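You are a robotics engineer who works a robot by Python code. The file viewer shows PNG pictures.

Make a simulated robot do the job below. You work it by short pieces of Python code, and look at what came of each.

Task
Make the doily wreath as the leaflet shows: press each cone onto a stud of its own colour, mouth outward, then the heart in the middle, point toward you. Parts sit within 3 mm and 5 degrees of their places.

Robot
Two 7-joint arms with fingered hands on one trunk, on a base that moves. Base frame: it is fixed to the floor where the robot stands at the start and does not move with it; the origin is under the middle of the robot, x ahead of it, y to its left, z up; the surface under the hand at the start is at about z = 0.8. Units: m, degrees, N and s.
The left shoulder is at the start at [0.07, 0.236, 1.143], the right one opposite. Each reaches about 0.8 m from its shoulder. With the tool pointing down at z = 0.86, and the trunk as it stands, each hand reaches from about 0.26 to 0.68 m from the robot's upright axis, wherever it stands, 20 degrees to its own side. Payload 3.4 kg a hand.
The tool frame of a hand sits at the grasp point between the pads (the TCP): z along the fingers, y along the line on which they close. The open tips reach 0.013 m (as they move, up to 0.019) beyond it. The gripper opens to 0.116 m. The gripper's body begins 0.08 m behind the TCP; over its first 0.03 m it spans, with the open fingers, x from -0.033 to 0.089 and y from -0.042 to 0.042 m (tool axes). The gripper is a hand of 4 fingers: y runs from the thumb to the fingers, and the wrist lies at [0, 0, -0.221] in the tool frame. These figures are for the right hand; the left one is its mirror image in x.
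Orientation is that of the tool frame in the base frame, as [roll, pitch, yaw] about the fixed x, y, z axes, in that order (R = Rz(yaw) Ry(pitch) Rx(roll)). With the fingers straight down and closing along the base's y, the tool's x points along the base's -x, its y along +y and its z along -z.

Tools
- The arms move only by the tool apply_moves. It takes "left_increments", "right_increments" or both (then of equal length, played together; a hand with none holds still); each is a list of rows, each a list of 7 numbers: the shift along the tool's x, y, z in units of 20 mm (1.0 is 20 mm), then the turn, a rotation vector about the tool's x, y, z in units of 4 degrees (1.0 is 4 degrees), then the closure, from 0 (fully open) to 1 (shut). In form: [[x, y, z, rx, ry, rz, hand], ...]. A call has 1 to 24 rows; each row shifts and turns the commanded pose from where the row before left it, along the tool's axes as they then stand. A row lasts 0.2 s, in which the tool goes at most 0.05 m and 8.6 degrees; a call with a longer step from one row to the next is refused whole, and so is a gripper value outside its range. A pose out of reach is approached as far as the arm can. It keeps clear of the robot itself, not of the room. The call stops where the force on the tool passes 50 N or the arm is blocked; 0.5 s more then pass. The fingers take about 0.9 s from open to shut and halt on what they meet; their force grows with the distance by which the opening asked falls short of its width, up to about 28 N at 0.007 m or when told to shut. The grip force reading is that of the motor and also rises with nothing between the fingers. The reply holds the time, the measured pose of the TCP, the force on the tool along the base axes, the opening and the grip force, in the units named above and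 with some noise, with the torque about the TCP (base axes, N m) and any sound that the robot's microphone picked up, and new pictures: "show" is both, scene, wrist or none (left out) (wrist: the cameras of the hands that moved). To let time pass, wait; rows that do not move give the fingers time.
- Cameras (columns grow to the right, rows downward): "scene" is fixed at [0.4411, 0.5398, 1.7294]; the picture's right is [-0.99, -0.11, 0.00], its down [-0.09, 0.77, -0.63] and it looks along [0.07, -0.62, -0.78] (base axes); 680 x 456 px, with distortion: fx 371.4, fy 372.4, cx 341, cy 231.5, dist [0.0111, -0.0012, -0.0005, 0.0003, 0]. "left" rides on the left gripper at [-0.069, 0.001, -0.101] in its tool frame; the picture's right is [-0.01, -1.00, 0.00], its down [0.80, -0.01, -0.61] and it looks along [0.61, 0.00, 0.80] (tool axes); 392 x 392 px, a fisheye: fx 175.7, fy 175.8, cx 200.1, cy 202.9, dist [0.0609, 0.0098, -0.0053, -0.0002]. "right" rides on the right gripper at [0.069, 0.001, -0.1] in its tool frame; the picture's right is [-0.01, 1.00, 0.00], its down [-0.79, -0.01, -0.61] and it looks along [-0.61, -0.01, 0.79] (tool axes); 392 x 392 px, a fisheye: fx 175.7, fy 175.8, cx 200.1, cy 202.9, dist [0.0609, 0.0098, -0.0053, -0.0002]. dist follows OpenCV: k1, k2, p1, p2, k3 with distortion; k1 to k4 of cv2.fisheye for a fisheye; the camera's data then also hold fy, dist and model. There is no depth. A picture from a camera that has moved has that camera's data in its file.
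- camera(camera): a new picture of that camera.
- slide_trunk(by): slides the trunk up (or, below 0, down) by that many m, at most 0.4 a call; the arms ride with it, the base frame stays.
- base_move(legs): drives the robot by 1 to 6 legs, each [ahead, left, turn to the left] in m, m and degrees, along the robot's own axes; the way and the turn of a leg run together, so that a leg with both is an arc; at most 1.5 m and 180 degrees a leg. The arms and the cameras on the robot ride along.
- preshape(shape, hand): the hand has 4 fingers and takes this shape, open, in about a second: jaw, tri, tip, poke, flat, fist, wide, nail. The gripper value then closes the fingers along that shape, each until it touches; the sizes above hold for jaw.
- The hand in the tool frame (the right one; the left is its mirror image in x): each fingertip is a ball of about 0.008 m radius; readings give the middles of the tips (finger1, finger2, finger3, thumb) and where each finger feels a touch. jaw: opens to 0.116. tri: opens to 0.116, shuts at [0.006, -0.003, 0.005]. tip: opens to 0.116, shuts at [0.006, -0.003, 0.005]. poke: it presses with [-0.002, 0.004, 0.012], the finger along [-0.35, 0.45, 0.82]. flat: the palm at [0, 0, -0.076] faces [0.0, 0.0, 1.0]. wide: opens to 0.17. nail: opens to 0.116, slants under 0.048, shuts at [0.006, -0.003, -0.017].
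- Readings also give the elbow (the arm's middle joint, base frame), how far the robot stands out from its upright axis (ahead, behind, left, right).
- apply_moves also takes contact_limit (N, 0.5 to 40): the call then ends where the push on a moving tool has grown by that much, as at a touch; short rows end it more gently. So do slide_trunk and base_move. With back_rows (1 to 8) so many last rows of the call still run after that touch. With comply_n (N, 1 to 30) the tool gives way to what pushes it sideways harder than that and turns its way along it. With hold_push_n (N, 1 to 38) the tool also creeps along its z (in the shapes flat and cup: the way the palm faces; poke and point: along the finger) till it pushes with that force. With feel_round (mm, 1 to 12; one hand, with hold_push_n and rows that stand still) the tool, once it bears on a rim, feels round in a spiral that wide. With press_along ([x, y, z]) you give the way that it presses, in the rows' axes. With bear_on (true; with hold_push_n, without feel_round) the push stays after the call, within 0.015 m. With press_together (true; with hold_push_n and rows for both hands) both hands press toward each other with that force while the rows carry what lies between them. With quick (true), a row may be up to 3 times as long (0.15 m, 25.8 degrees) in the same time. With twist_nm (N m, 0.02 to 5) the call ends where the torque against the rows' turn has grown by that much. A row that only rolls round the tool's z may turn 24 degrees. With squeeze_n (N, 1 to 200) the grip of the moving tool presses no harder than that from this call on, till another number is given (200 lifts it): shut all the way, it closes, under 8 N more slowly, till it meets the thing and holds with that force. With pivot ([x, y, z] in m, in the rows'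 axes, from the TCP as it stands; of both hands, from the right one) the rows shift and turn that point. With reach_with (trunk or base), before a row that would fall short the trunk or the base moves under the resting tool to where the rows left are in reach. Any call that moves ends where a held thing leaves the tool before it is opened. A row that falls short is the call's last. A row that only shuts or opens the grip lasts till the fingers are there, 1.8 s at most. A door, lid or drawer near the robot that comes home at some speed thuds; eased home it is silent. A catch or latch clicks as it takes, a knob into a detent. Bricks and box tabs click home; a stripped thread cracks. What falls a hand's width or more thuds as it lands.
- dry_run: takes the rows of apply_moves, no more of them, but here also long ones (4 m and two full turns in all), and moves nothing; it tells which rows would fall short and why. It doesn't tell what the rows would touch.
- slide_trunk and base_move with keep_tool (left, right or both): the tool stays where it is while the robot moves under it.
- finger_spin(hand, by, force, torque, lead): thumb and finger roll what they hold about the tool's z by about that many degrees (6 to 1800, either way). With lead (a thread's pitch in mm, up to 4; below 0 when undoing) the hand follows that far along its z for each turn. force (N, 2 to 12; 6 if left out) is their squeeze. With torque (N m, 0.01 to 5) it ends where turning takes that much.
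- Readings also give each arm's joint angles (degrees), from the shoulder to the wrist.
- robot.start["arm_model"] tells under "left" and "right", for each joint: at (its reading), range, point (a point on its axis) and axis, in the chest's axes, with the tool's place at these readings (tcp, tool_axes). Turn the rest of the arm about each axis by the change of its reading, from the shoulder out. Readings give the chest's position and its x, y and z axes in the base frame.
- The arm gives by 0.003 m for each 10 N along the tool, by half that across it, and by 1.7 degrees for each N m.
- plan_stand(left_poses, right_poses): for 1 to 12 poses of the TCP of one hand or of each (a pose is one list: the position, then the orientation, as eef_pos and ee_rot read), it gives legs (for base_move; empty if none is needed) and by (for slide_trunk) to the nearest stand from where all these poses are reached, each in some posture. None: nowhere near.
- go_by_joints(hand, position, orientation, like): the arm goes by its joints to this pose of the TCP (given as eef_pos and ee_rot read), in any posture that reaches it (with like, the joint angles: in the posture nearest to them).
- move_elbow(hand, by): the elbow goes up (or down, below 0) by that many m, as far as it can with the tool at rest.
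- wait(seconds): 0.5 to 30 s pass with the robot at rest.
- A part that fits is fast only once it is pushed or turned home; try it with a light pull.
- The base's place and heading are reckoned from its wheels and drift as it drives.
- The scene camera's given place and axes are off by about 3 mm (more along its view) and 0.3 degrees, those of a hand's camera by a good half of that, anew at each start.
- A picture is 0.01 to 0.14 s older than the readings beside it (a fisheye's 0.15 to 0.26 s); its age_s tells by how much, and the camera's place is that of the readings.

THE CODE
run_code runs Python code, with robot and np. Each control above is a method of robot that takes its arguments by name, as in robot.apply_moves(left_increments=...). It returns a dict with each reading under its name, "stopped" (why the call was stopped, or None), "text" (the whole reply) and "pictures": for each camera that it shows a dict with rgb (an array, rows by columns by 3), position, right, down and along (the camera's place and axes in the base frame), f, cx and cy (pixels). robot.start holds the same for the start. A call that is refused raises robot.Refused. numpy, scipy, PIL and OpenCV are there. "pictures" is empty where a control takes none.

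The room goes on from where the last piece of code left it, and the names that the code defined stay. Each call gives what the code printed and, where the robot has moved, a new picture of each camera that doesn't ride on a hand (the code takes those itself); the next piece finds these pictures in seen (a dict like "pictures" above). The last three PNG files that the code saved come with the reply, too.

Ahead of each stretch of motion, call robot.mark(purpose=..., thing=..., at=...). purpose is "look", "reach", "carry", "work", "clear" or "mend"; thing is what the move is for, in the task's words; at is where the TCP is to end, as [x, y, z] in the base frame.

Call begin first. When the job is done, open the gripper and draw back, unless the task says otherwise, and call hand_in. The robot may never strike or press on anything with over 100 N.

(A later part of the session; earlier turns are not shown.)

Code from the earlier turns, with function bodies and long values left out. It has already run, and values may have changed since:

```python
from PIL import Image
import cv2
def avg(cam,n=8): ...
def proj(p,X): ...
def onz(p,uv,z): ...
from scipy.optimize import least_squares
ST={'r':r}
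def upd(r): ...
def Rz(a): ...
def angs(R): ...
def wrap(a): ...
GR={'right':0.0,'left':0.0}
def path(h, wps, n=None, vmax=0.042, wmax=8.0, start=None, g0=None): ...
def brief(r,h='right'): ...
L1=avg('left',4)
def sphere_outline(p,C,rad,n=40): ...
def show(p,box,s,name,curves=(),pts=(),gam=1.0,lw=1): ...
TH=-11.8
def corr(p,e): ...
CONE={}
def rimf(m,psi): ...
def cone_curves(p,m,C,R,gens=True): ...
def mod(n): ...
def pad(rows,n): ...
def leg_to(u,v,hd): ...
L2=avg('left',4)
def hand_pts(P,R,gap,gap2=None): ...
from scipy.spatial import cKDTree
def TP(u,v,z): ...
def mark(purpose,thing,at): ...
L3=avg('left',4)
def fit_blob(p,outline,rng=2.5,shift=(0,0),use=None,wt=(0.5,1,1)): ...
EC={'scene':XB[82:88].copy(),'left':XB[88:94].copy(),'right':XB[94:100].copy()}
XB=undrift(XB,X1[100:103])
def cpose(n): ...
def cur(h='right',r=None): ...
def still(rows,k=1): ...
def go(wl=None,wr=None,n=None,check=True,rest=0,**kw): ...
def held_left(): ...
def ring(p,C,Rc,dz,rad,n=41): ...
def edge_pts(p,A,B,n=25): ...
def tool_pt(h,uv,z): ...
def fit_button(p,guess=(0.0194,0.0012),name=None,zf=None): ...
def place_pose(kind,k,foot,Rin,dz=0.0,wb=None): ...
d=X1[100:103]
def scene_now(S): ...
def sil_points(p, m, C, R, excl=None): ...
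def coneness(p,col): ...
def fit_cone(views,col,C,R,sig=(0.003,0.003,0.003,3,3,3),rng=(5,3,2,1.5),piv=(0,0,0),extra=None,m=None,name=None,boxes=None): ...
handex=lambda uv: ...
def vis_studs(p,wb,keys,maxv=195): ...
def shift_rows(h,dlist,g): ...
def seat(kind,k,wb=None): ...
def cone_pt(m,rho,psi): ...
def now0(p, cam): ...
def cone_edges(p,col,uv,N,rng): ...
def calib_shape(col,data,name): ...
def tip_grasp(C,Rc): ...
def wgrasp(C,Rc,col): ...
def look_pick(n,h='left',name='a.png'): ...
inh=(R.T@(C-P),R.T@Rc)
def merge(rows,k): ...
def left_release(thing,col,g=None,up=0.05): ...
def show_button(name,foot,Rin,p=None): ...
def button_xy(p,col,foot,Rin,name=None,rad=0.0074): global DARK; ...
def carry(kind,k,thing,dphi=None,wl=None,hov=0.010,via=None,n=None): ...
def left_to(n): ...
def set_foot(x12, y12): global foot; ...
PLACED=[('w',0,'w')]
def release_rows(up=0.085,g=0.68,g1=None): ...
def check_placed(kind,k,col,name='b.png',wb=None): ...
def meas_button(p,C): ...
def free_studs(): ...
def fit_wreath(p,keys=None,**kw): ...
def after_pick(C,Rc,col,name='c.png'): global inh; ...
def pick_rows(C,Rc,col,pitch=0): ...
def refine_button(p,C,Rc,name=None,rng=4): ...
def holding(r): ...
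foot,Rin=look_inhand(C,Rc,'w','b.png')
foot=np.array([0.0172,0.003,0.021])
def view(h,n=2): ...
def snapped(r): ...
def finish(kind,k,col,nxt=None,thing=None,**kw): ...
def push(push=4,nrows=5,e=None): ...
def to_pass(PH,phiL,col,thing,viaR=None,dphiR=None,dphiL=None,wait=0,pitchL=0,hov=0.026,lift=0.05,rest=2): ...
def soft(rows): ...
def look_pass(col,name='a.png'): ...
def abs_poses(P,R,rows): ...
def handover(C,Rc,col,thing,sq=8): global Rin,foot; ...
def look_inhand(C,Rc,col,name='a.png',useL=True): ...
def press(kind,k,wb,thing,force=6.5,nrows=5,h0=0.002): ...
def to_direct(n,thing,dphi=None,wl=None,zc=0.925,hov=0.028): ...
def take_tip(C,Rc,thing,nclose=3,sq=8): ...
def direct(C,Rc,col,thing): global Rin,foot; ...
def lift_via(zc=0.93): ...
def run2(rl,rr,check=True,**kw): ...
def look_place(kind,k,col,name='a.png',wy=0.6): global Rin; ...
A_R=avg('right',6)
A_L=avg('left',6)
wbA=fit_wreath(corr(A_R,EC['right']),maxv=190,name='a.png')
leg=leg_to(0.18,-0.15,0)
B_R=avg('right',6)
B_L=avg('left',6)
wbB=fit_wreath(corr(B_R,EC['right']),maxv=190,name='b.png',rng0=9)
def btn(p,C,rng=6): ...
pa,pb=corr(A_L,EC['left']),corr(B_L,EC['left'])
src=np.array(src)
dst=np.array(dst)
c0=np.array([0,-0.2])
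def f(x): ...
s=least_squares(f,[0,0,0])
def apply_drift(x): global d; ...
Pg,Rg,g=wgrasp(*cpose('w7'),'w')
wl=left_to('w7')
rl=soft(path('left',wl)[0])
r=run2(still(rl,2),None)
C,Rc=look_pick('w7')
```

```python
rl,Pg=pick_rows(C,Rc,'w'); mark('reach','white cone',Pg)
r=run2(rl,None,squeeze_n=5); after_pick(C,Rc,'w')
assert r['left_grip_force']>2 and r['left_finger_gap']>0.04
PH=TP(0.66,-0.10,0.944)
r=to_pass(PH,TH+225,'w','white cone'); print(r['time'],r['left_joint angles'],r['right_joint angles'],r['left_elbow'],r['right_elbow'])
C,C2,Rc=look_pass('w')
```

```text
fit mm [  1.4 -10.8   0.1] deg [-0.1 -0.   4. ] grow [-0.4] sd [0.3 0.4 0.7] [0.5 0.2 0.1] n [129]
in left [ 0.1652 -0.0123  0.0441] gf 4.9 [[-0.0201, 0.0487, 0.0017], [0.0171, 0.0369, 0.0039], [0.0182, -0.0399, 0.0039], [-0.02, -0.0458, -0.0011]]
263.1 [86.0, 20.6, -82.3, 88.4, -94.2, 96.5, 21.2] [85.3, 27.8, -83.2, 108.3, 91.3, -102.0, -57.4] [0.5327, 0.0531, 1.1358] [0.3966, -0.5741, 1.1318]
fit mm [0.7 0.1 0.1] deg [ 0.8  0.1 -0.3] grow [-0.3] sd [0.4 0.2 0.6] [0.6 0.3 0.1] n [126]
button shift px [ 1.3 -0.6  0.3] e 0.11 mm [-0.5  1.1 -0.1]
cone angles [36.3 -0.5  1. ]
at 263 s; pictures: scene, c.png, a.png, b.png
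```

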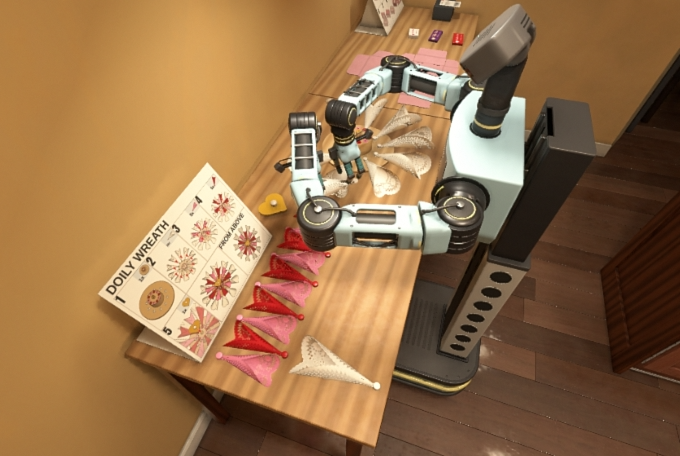

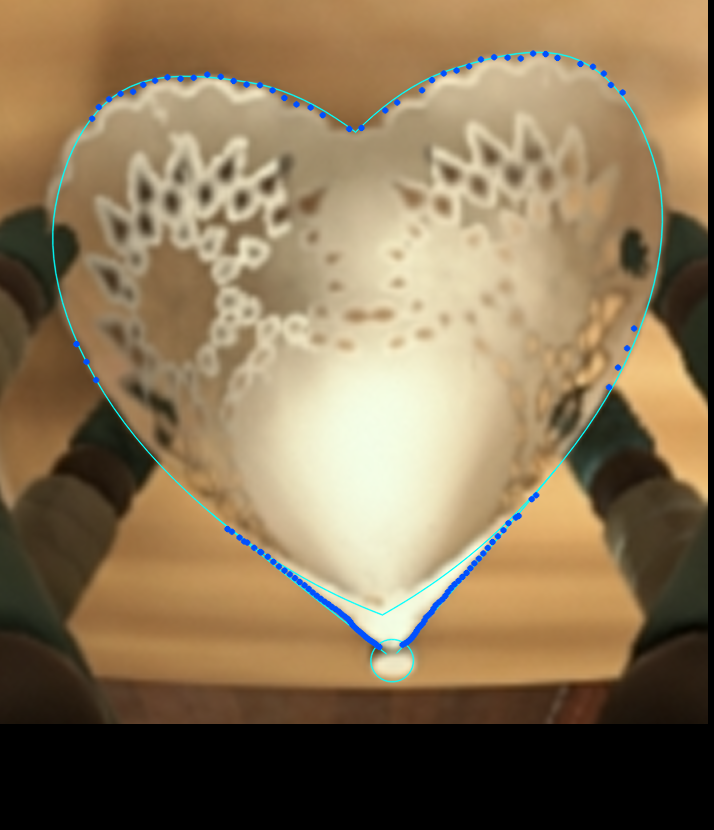

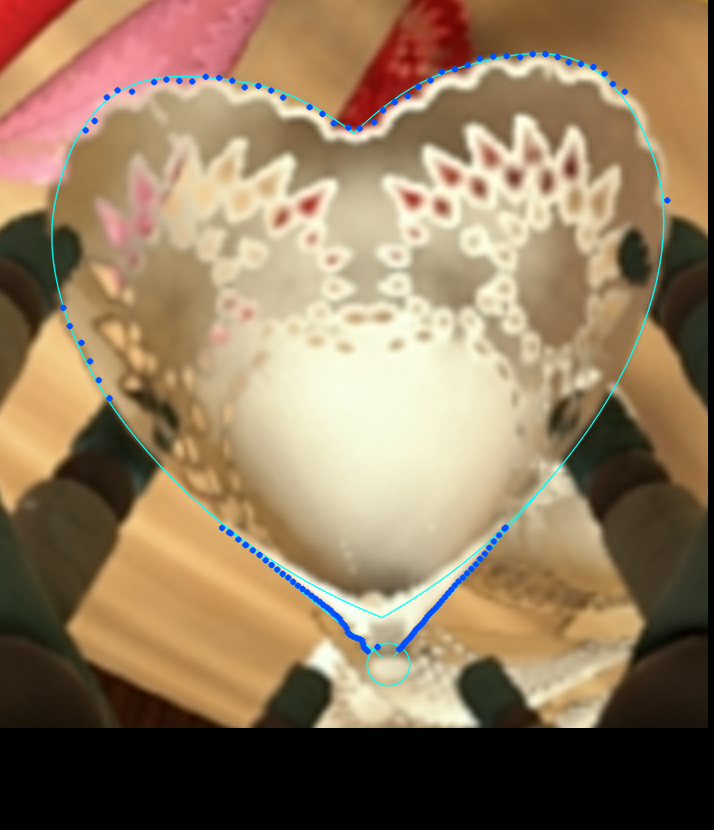

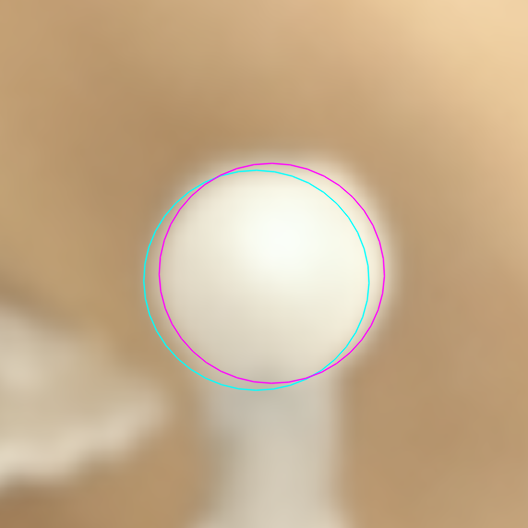

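```python
ok=handover(C2,Rc,'w','white cone'); print(ok)
def cloud2(m,C,R,nps=37,nf=30):
    ps=np.linspace(-180,180,nps); f=np.linspace(0.04,1,nf)
    pts=cone_pt(m,np.outer(f,rimf(m,ps)),np.tile(ps,(nf,1))).reshape(-1,3)
    t=np.linspace(0,2*np.pi,16,endpoint=False); b=np.vstack([np.c_[0.008*np.cos(t),0.008*np.sin(t),np.full(16,z)] for z in(-0.004,0.0025)]+[[[0,0,0.0036]]])
    return C+np.r_[pts,b]@R.T
LEFT_ON_TABLE=['w9','p1','p2','p3','p4','p5','r1','r2','r3','r4','r5']
def statics(skip=()):
    o={f'{a}{b}':cloud2(mod(c),*seat(a,b),73,60) for a,b,c in PLACED}
    for n in LEFT_ON_TABLE:
        if n not in skip: o[n]=cloud2(mod(n),*cpose(n),73,60)
    wb=XB[74:82]; t=np.linspace(0,2*np.pi,90)
    o['post']=np.vstack([np.c_[wb[0]+r_*np.cos(t),wb[1]+r_*np.sin(t),np.full(90,z)] for r_,z in((0.0115,0.865),(0.0115,0.872),(0.0115,0.8805),(0.002,0.884))])
    o['drum']=np.vstack([np.c_[wb[0]+r_*np.cos(t),wb[1]+r_*np.sin(t),np.full(90,z)] for r_,z in[(0.054,z) for z in np.arange(0.81,0.861,0.005)]+[(q,0.860) for q in np.arange(0.01,0.055,0.004)]])
    o['leaflet']=np.array([TP(0.757+0.153*s_,v,0.8+0.255*s_) for s_ in np.linspace(0,1,50) for v in np.linspace(0,0.418,60)])
    o['wall']=np.array([TP(0.93,v,z) for z in np.arange(0.8,1.3,0.01) for v in np.arange(-0.9,0.5,0.01)])
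    return o
def body_pts(h,P,R,g):
    X,rad=hand_pts(P,R,0.116*(1-g)); sx=1 if h=='right' else -1
    B=[[x,y,z,0.012] for x in(-0.021,0,0.021) for y in(-0.03,0,0.03) for z in(-0.09,-0.11,-0.13)]+[[-0.043,0,-0.11,0.01],[0.072,0,-0.105,0.02],[0.05,0,-0.13,0.015],[0,0,-0.16,0.04],[0,0,-0.221,0.05]]
    B=np.array(B); B[:,0]*=sx
    return np.r_[X,P+B[:,:3]@R.T],np.r_[rad,B[:,3]]
def simclear(rl,rr,heldR=None,heldL=None,skip=(),st=None,lim=0.02,upto=None):
    rows={h:v for h,v in(('left',rl),('right',rr))}; n=max(len(v) for v in rows.values() if v); A={}
    for h,v in rows.items():
        P,R=st[h] if st else cur(h); v=pad(v,n) if v else [[0]*6+[GR[h]]]*n
        v2=[]
        for w in v: v2+=[[x/3 for x in w[:6]]+[w[6]]]*3
        A[h]=abs_poses(P,R,v2)
    O=statics(skip); TR={k:cKDTree(v) for k,v in O.items()}; best={}
    def rec(key,val,i):
        if val<best.get(key,(9,))[0]: best[key]=(val,i/3)
    for i in range(0,3*(upto or n)):
        B={}
        for h,hd in(('left',heldL),('right',heldR)):
            P,R,g=A[h][i]
            if hd is not None: g=0.85 if h=='right' else 0.45
            B[h]=body_pts(h,P,R,g)
            if hd is not None: X=cloud2(mod(hd[0]),P+R@hd[1],R@hd[2]); B[h+'cone']=(X,np.zeros(len(X)))
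        for b,(X,rad) in B.items():
            for k,t in TR.items(): rec((b,k),(t.query(X,distance_upper_bound=0.08)[0]-rad).min(),i)
        for a,b in(('left','right'),('left','rightcone'),('right','leftcone')):
            if a in B and b in B:
                D=np.linalg.norm(B[a][0][:,None]-B[b][0][None],axis=2)-B[a][1][:,None]-B[b][1][None]; rec((a,b),D.min(),i)
    print('rows',n,'clearances mm:',{f'{a}/{b}':(round(v*1e3),round(i,1)) for (a,b),(v,i) in sorted(best.items(),key=lambda q:q[1][0]) if v<lim})
    return best
def carry_rows(kind,k,dphi=None,wl=None,hov=0.012,via=None,n=None,zc=None,back=0.022,up=0.028,st=None):
    Ph,Rh=place_pose(kind,k,foot,Rin,hov); P,R=st['right'] if st else cur('right'); a0=angs(R); a1=angs(Rh)
    dR=wrap(a1[0]-a0[0]) if dphi is None else wrap(a1[0]-a0[0]-dphi)+dphi
    zc=zc or (0.921 if kind=='w' else 0.945)
    dv=P-Ph; dv[2]=0; L=np.linalg.norm(dv); dv/=L
    W=[]; done=0
    for q,fr in (via or []):
        W.append((q,[a0[0]+fr*dR,a0[1],0],1.0,(fr-done)*dR)); done=fr
    if not via:
        q=Ph+dv*L*0.5; q[2]=max(zc+0.006,P[2]); W.append((q,[a0[0]+0.55*dR,a0[1],0],1.0,0.55*dR)); done=0.55
    q=Ph+dv*back; q[2]=zc-0.006; W.append((q,[a1[0]-0.02*dR,a1[1],a1[2]],1.0,(0.98-done)*dR))
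    W.append((Ph+[0,0,up]+dv*0.001,a1,1.0,0.02*dR)); W.append((Ph,a1,1.0,0))
    rr=soft(path('right',W,start=(P,R),n=n)[0]); rl=None
    if wl:
        sl=st['left'] if st else cur('left'); rl=path('left',wl,start=sl,n=max(len(rr)-2,len(path('left',wl,start=sl)[0])))[0]
    return rl,rr,Ph-[0,0,hov]
def heldR(col): return (col,foot+Rin@np.array([0,0,0.004]),Rin)
def do_carry(rl,rr,at,thing):
    mark('carry',thing,at); r=run2(still(rl,2) if rl else None,still(rr,2)); print('t',r['time'],'qR',r['right_joint angles'],'qL',r['left_joint angles']); return r
rl,rr,at=carry_rows('w',5,wl=left_to('w9')); b=simclear(rl,rr,heldR=heldR('w'))
```

```text
residual [-0.2  1.8  0.4] F [-0.6, 0.6, -0.2]
off [1.  1.3 0.3] gf 8.1 tips [[0.0189, 0.0068, 0.0022], [-0.0187, 0.016, 0.0041], [-0.0187, -0.0165, 0.004], [0.0191, -0.0044, 0.002]] touch [None, [-0.0195, 0.01, 0.004], [-0.0204, -0.0127, 0.0041], None] q7 -57.3 F [-0.4, -0.8, -0.6]
7.9 [None, [-0.0201, 0.01, 0.0039], [-0.0206, -0.0122, 0.0037], None]
fit mm [-0.5 -0.4 -0.3] deg [ 0.3  0.4 -0.3] grow [ 0.1 -0.2] sd [0.4 0.3 0.6] [0.5 0.3 0.1] n [25, 107]
foot [0.0185 0.0002 0.0209] in-hand dev (yaw,pitch,roll) [-0.3  0.4  0.3]
True
rows 14 clearances mm: {'left/rightcone': (11, 1.7), 'rightcone/drum': (14, 9.0), 'right/drum': (17, 11.0)}
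at 282 s; pictures: scene, c.png
```

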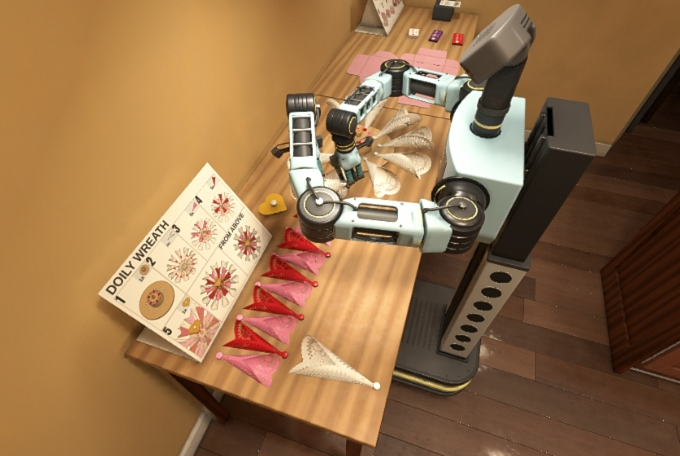

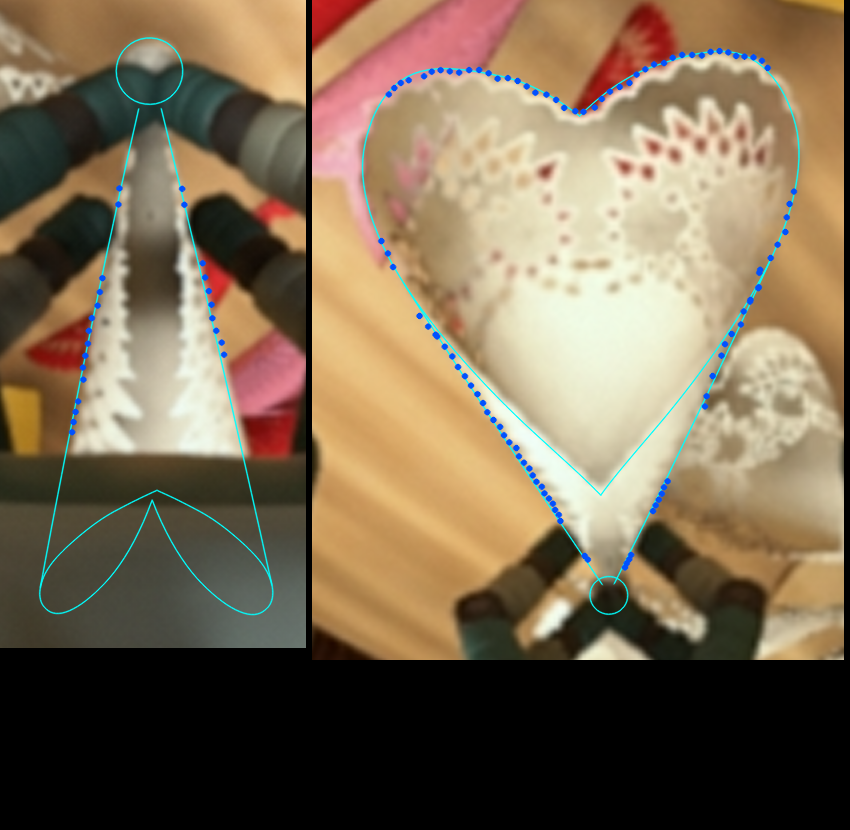

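```python
r=do_carry(rl,rr,at,'white cone')
wb=look_place('w',5,'w')
```

```text
t 288.9 qR [76.9, 46.3, -84.7, 69.7, 83.5, -90.4, -83.9] qL [77.7, 109.2, -84.4, 118.7, -89.3, 82.7, -80.5]
wreath shift [ 1.02 -0.33  0.39 -0.01] used ['U4', 'U5', 'U6', 'U7', 'S4'] res [0.1 0.1 0.1 0.1 0. ]
fit mm [-0.  -0.3 -0. ] deg [-0.   0.   0.9] grow [0.4] sd [0.2 0.3 0.2] [0.1 0.1 0.2] n [33]
foot-stud mm [-1.7 -1.4 12.3] angle err (yaw,pitch,roll) [0.4 0.1 0.1]
foot arc now at 267.0 156.0
yaw correction used 0.79
at 291 s; pictures: scene, a.png
```

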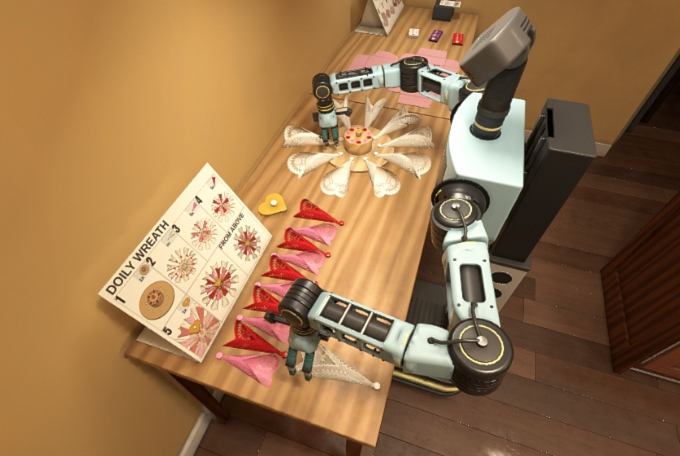

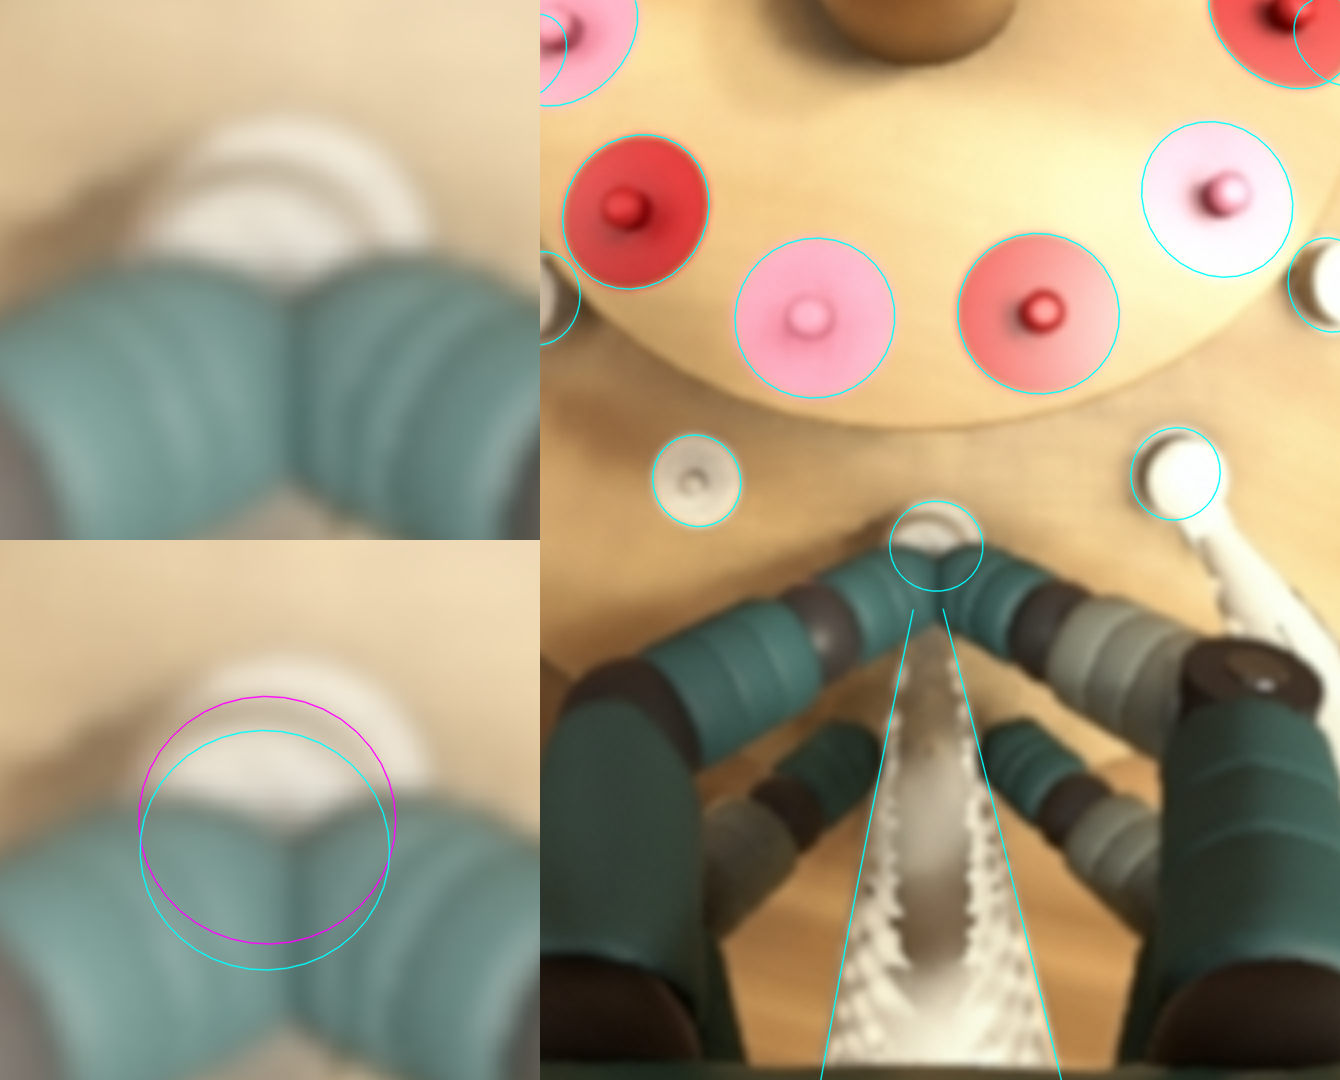

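```python
set_foot(260,157)
ok,wb=press('w',5,wb,'white cone'); print(ok); brief(ST['r'])
if ok:
    finish('w',5,'w','w9','white cone'); LEFT_ON_TABLE.remove('w9')
```

```text
foot [0.0174 0.     0.021 ]
wreath shift [-0.23  1.05 -1.23 -0.04] used ['U4', 'U5', 'U6', 'U7'] res [0.1 0.1 0.1 0.1]
before press: stud-foot [-0.  -0.5 -2. ] F [-1.0, 0.2, 1.4]
** heard: snap
['right_contact_force: [-3.0, -1.5, 6.3]', 'right_mean force: [-2.26, -1.08, 4.54]', 'right_touch: [-, [-0.0201, 0.0102, 0.0038], [-0.0203, -0.0126, 0.0036], -]', 'heard: snap']
True
t 296.3 stopped None pos [0.6069, -0.6064, 0.8275] ang [-173.8    7.6    0.3] F [-3.0, -1.5, 6.3] T [-0.03, -0.06, 0.0] gap 0.0091 gf 8.0
   tips [[0.0189, 0.0068, 0.0022], [-0.0187, 0.016, 0.0041], [-0.0187, -0.0165, 0.004], [0.0193, -0.0044, 0.0028]] q [75.7, 45.2, -84.9, 68.2, 83.0, -89.2, -84.2] base [0.1418, -0.1814, -11.1]
   >> right_mean force: [-2.26, -1.08, 4.54]
   >> right_touch: [-, [-0.0201, 0.0102, 0.0038], [-0.0203, -0.0126, 0.0036], -]
   >> right joints allow a turn about the tool's z of: [260.0, -80.0]
   >> heard: snap
fit mm [-0.4  2.5  0.6] deg [ 0.  -0.2 -0.7] grow [-0.3] sd [0.4 0.3 0.8] [0.3 0.2 0.1] n [128]
t 299.1 elbows [0.3189, -0.6526, 1.1229] [0.2605, 0.3116, 1.1623] q7 -81.4 -80.4
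wreath shift [-1.02 -0.77  0.2   0.05] used ['U2', 'U3', 'U4', 'U5', 'U6', 'U7', 'U8', 'U9', 'S4'] res [0.1 0.1 0.  0.1 0.1 0.3 0.  0.1 0.1]
button off seat mm (radial, side) [0.6 0.1]
fit mm [0.6 0.  0.2] deg [ 1.1 -0.4  0.6] grow [0.7] sd [0.4 0.3 0.3] [0.4 0.2 0.2] n [151]
fit mm [ 1.4 -4.6  0.4] deg [-0.3 -0.   1.4] grow [0.5] sd [0.5 0.9 0.8] [0.7 0.3 0.3] n [83]
in left [ 0.1675 -0.0021  0.0438] gf 5.1 [[-0.0202, 0.0478, 0.0025], [0.0178, 0.038, 0.0039], [0.0168, -0.0392, 0.0035], [-0.0203, -0.0468, -0.0005]]
at 299 s; pictures: scene, a.png, b.png, c.png
```

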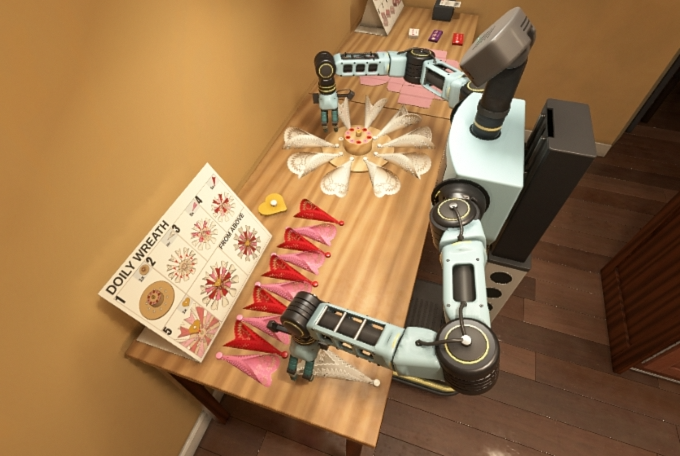

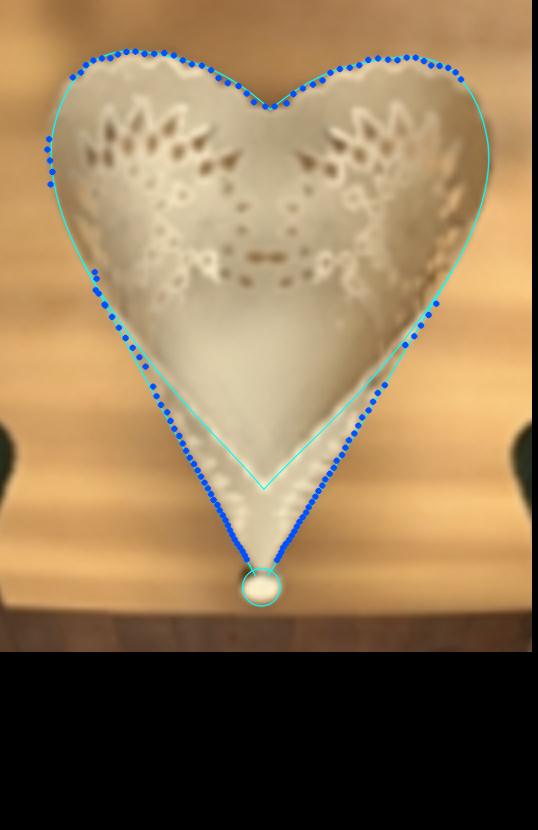

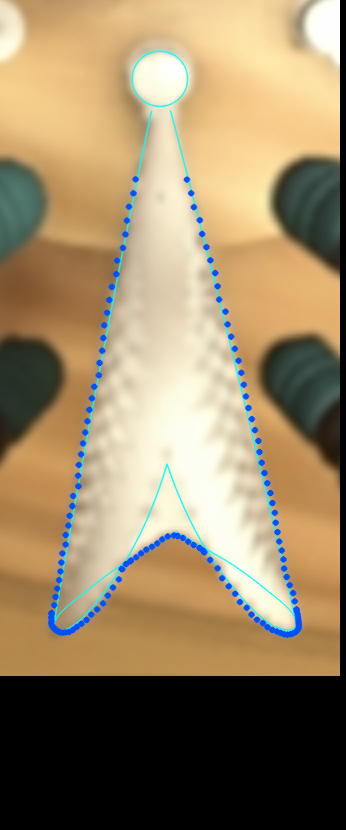

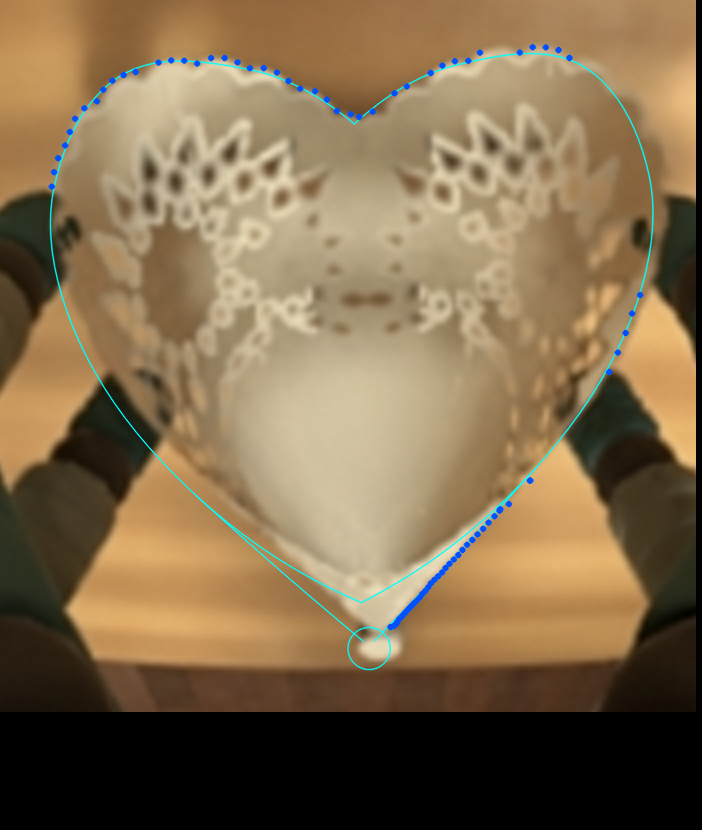

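```python
def after_pick(C,Rc,col,name='c.png'):
    global inh
    P,R=cur('left'); p=view('left')
    C,Rc=fit_cone([(p,handex)],col,C,Rc,sig=(0.002,0.003,0.001,1,0.7,4),rng=(7,4,3,2),piv=(0.14 if col=='w' else 0.11,0,0.03))
    C,Rc=fit_cone([(p,handex)],col,C,Rc,sig=(0.002,0.003,0.001,1,0.7,3),rng=(4,2,1.5),piv=(0.14 if col=='w' else 0.11,0,0.03),name=name); inh=(R.T@(C-P),R.T@Rc); print('in left',inh[0].round(4),'gf',ST['r']['left_grip_force'],ST['r'].get('left_touch'))
after_pick(*held_left(),'w')
PH=TP(0.66,-0.10,0.944)
r=to_pass(PH,TH+220,'w','white cone'); print(r['time'],r['left_joint angles'],r['right_joint angles'],r['left_elbow'],r['right_elbow'])
C,C2,Rc=look_pass('w')
```

```text
fit mm [ 1.2 -2.2 -0.6] deg [0.3 0.  0.9] grow [-0.7] sd [0.4 0.1 0.6] [0.5 0.2 0.1] n [128]
fit mm [-0.1 -0.  -0.2] deg [ 0.1 -0.1 -0. ] grow [-0.6] sd [0.4 0.1 0.6] [0.5 0.2 0.1] n [128]
in left [ 0.1662 -0.0063  0.0447] gf 5.1 [[-0.0202, 0.0478, 0.0025], [0.0178, 0.038, 0.0039], [0.0168, -0.0392, 0.0035], [-0.0203, -0.0468, -0.0005]]
304.9 [83.9, 21.4, -79.9, 89.4, -96.0, 97.6, 16.1] [85.7, 26.5, -84.7, 109.5, 92.4, -100.0, -48.2] [0.5341, 0.0566, 1.1305] [0.4003, -0.5722, 1.1377]
fit mm [ 0.5  0.1 -0.1] deg [ 0.5 -0.1 -0.1] grow [-0.4] sd [0.4 0.1 0.6] [0.5 0.2 0.1] n [137]
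button shift px [1.  1.  0.3] e 0.13 mm [0.9 0.8 0.2]
cone angles [30.  -0.   0.5]
at 305 s; pictures: scene, c.png, a.png, b.png
```

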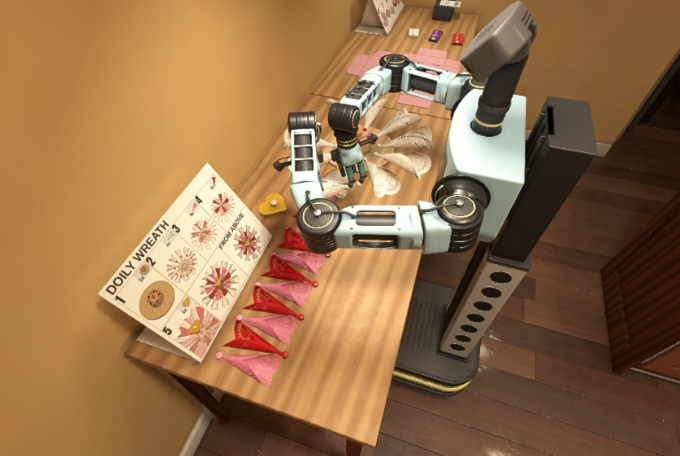

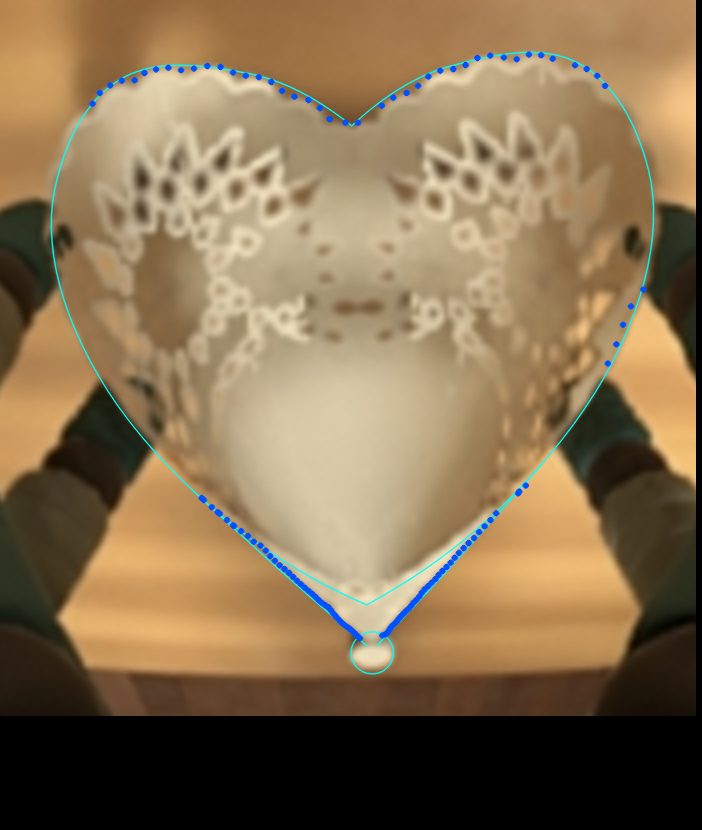

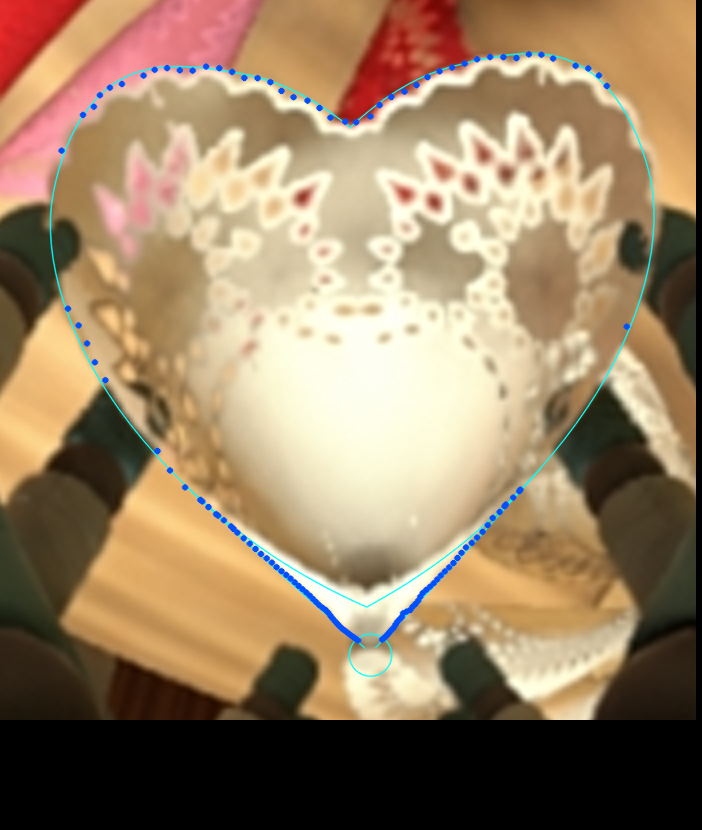

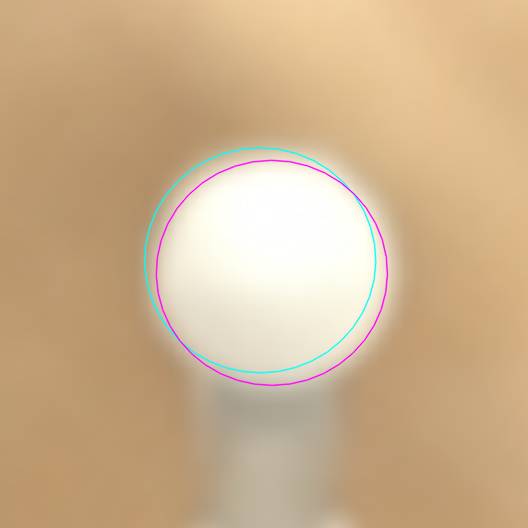

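```python
PASS_SAVE=(C.copy(),C2.copy(),Rc.copy())
Sx=scene_now(avg('scene',10)); pl=view('left',5); pr=view('right',5)
sm=[n for n in LEFT_ON_TABLE]
a=show(pl,(0,0,392,392),2,None,[c for n in('p1','p2','r1','r2') for c in cone_curves(pl,mod(n),*cpose(n))])
b=show(pr,(0,0,392,392),2,None,[c for n in('p1','p2','r1','r2') for c in cone_curves(pr,mod(n),*cpose(n))])
Image.fromarray(np.hstack([a,b])).save('a.png')
show(Sx,(205,185,355,395),6,'b.png',[c for n in sm for c in cone_curves(Sx,mod(n),*cpose(n))])
ims=[]
for L_ in (L1,L2,L3):
    q=now0(L_,'left'); ims.append(show(q,(0,0,392,392),2,None,[c for n in sm for c in cone_curves(q,mod(n),*cpose(n))]))
Image.fromarray(np.hstack(ims)).save('c.png')
```

```text
at 305 s; pictures: a.png, b.png
```

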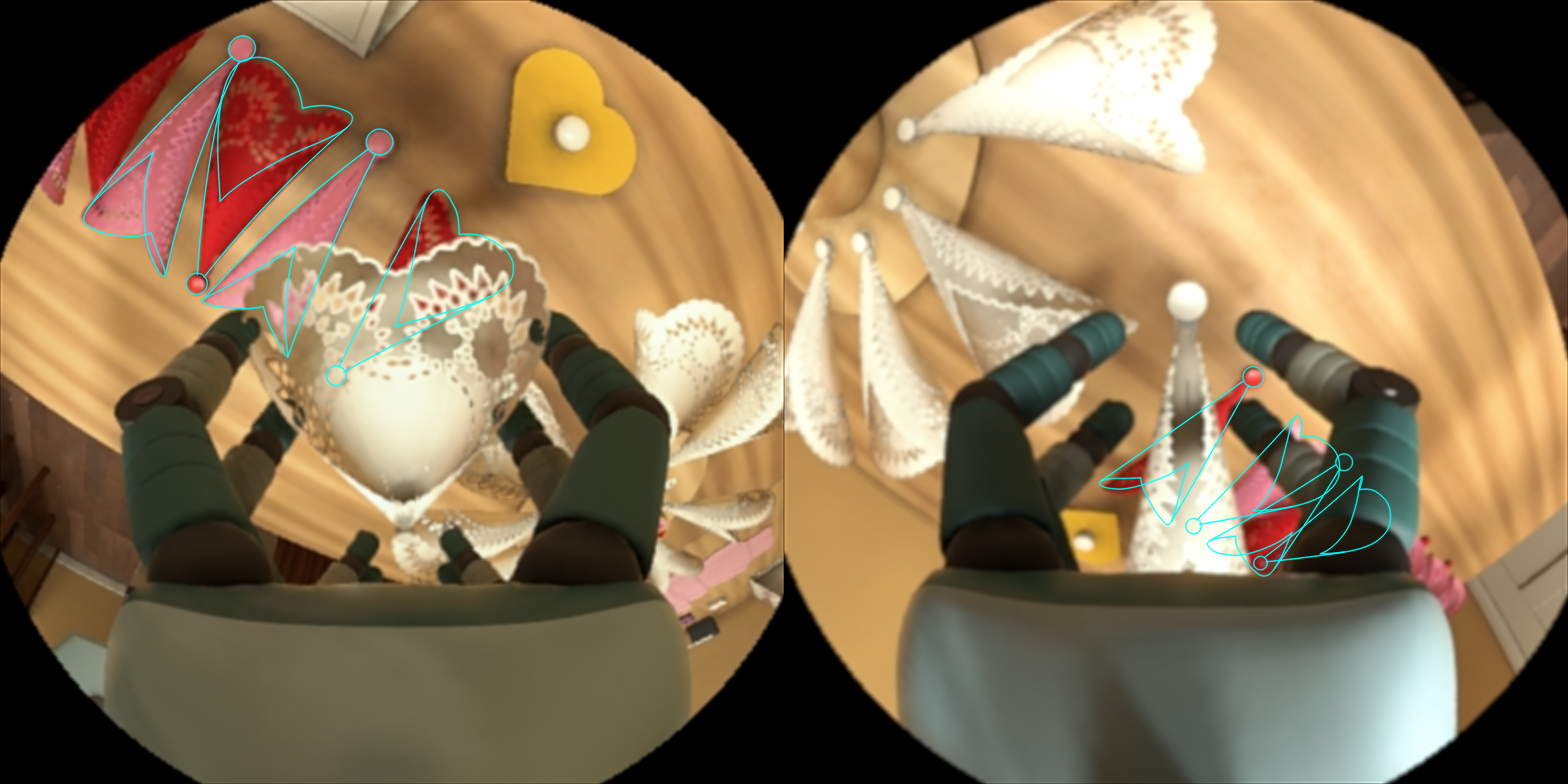

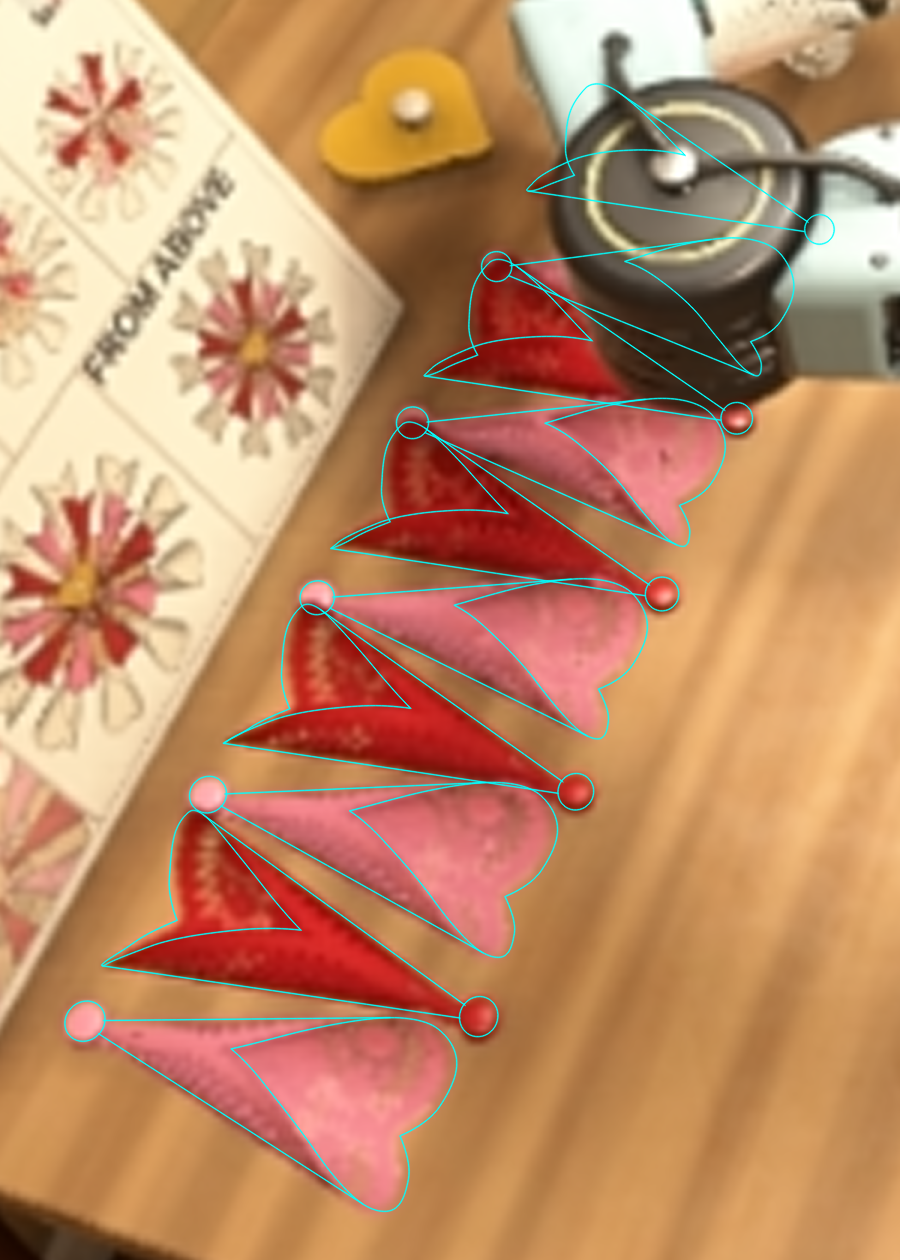

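```python
HEART_L=pl; pB=corr(B_L,EC['left'])
def others_mask(p,n,extra=None,grow=2):
    H_,W_=p['rgb'].shape[:2]; m=np.zeros((H_,W_),np.uint8)
    for k in LEFT_ON_TABLE:
        if k==n: continue
        uv=proj(p,cloud2(mod(k),*cpose(k))); uv=uv[np.isfinite(uv).all(1)]
        if len(uv): cv2.fillConvexPoly(m,cv2.convexHull(np.clip(uv,-2000,2000).round().astype(np.int32)),1)
    m=cv2.dilate(m,np.ones((2*grow+1,2*grow+1),np.uint8))
    def ex(uv):
        q=uv.round().astype(int); o=m[np.clip(q[:,1],0,H_-1),np.clip(q[:,0],0,W_-1)]>0
        if W_==392: o|=(uv[:,1]>280)|(np.hypot(uv[:,0]-196,uv[:,1]-196)>200)
        return o|extra(uv) if extra else o
    return ex
data=[(pl,*cpose('r2'),others_mask(pl,'r2')),(pl,*cpose('p2'),others_mask(pl,'p2')),(pB,*cpose('p5'),others_mask(pB,'p5')),(pB,*cpose('p4'),others_mask(pB,'p4')),(Sx,*cpose('p5'),others_mask(Sx,'p5',grow=1)),(Sx,*cpose('r5'),others_mask(Sx,'r5',grow=1)),(Sx,*cpose('p4'),others_mask(Sx,'p4',grow=1)),(Sx,*cpose('r4'),others_mask(Sx,'r4',grow=1))]
ms=calib_shape('p',data,'a.png')
```

```text
{'ax': np.float64(-0.0027), 'az': np.float64(-0.0045), 'e': np.float64(12.8938), 'al': np.float64(13.2609), 'rim': array([0.1438, 0.1556, 0.1617, 0.1571, 0.1422, 0.1144, 0.0878]), 'ky': np.float64(1.0173)}
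[[-0.4  0.1  0.1 -0.2 -0.3]
 [ 0.3  0.2 -0.1 -0.1  0.2]
 [-0.3  1.2  0.  -0.1 -0.1]
 [-0.   0.8 -0.1 -0.2  0. ]
 [ 0.2  0.4 -0.1 -0.2  0. ]
 [ 0.   0.1 -0.  -0.2 -0.2]
 [ 0.1  0.2 -0.  -0.3  0. ]
 [-0.  -0.4  0.1 -0.3 -0.1]] [111, 87, 104, 73, 126, 110, 116, 104]
at 305 s; pictures: a.png
```

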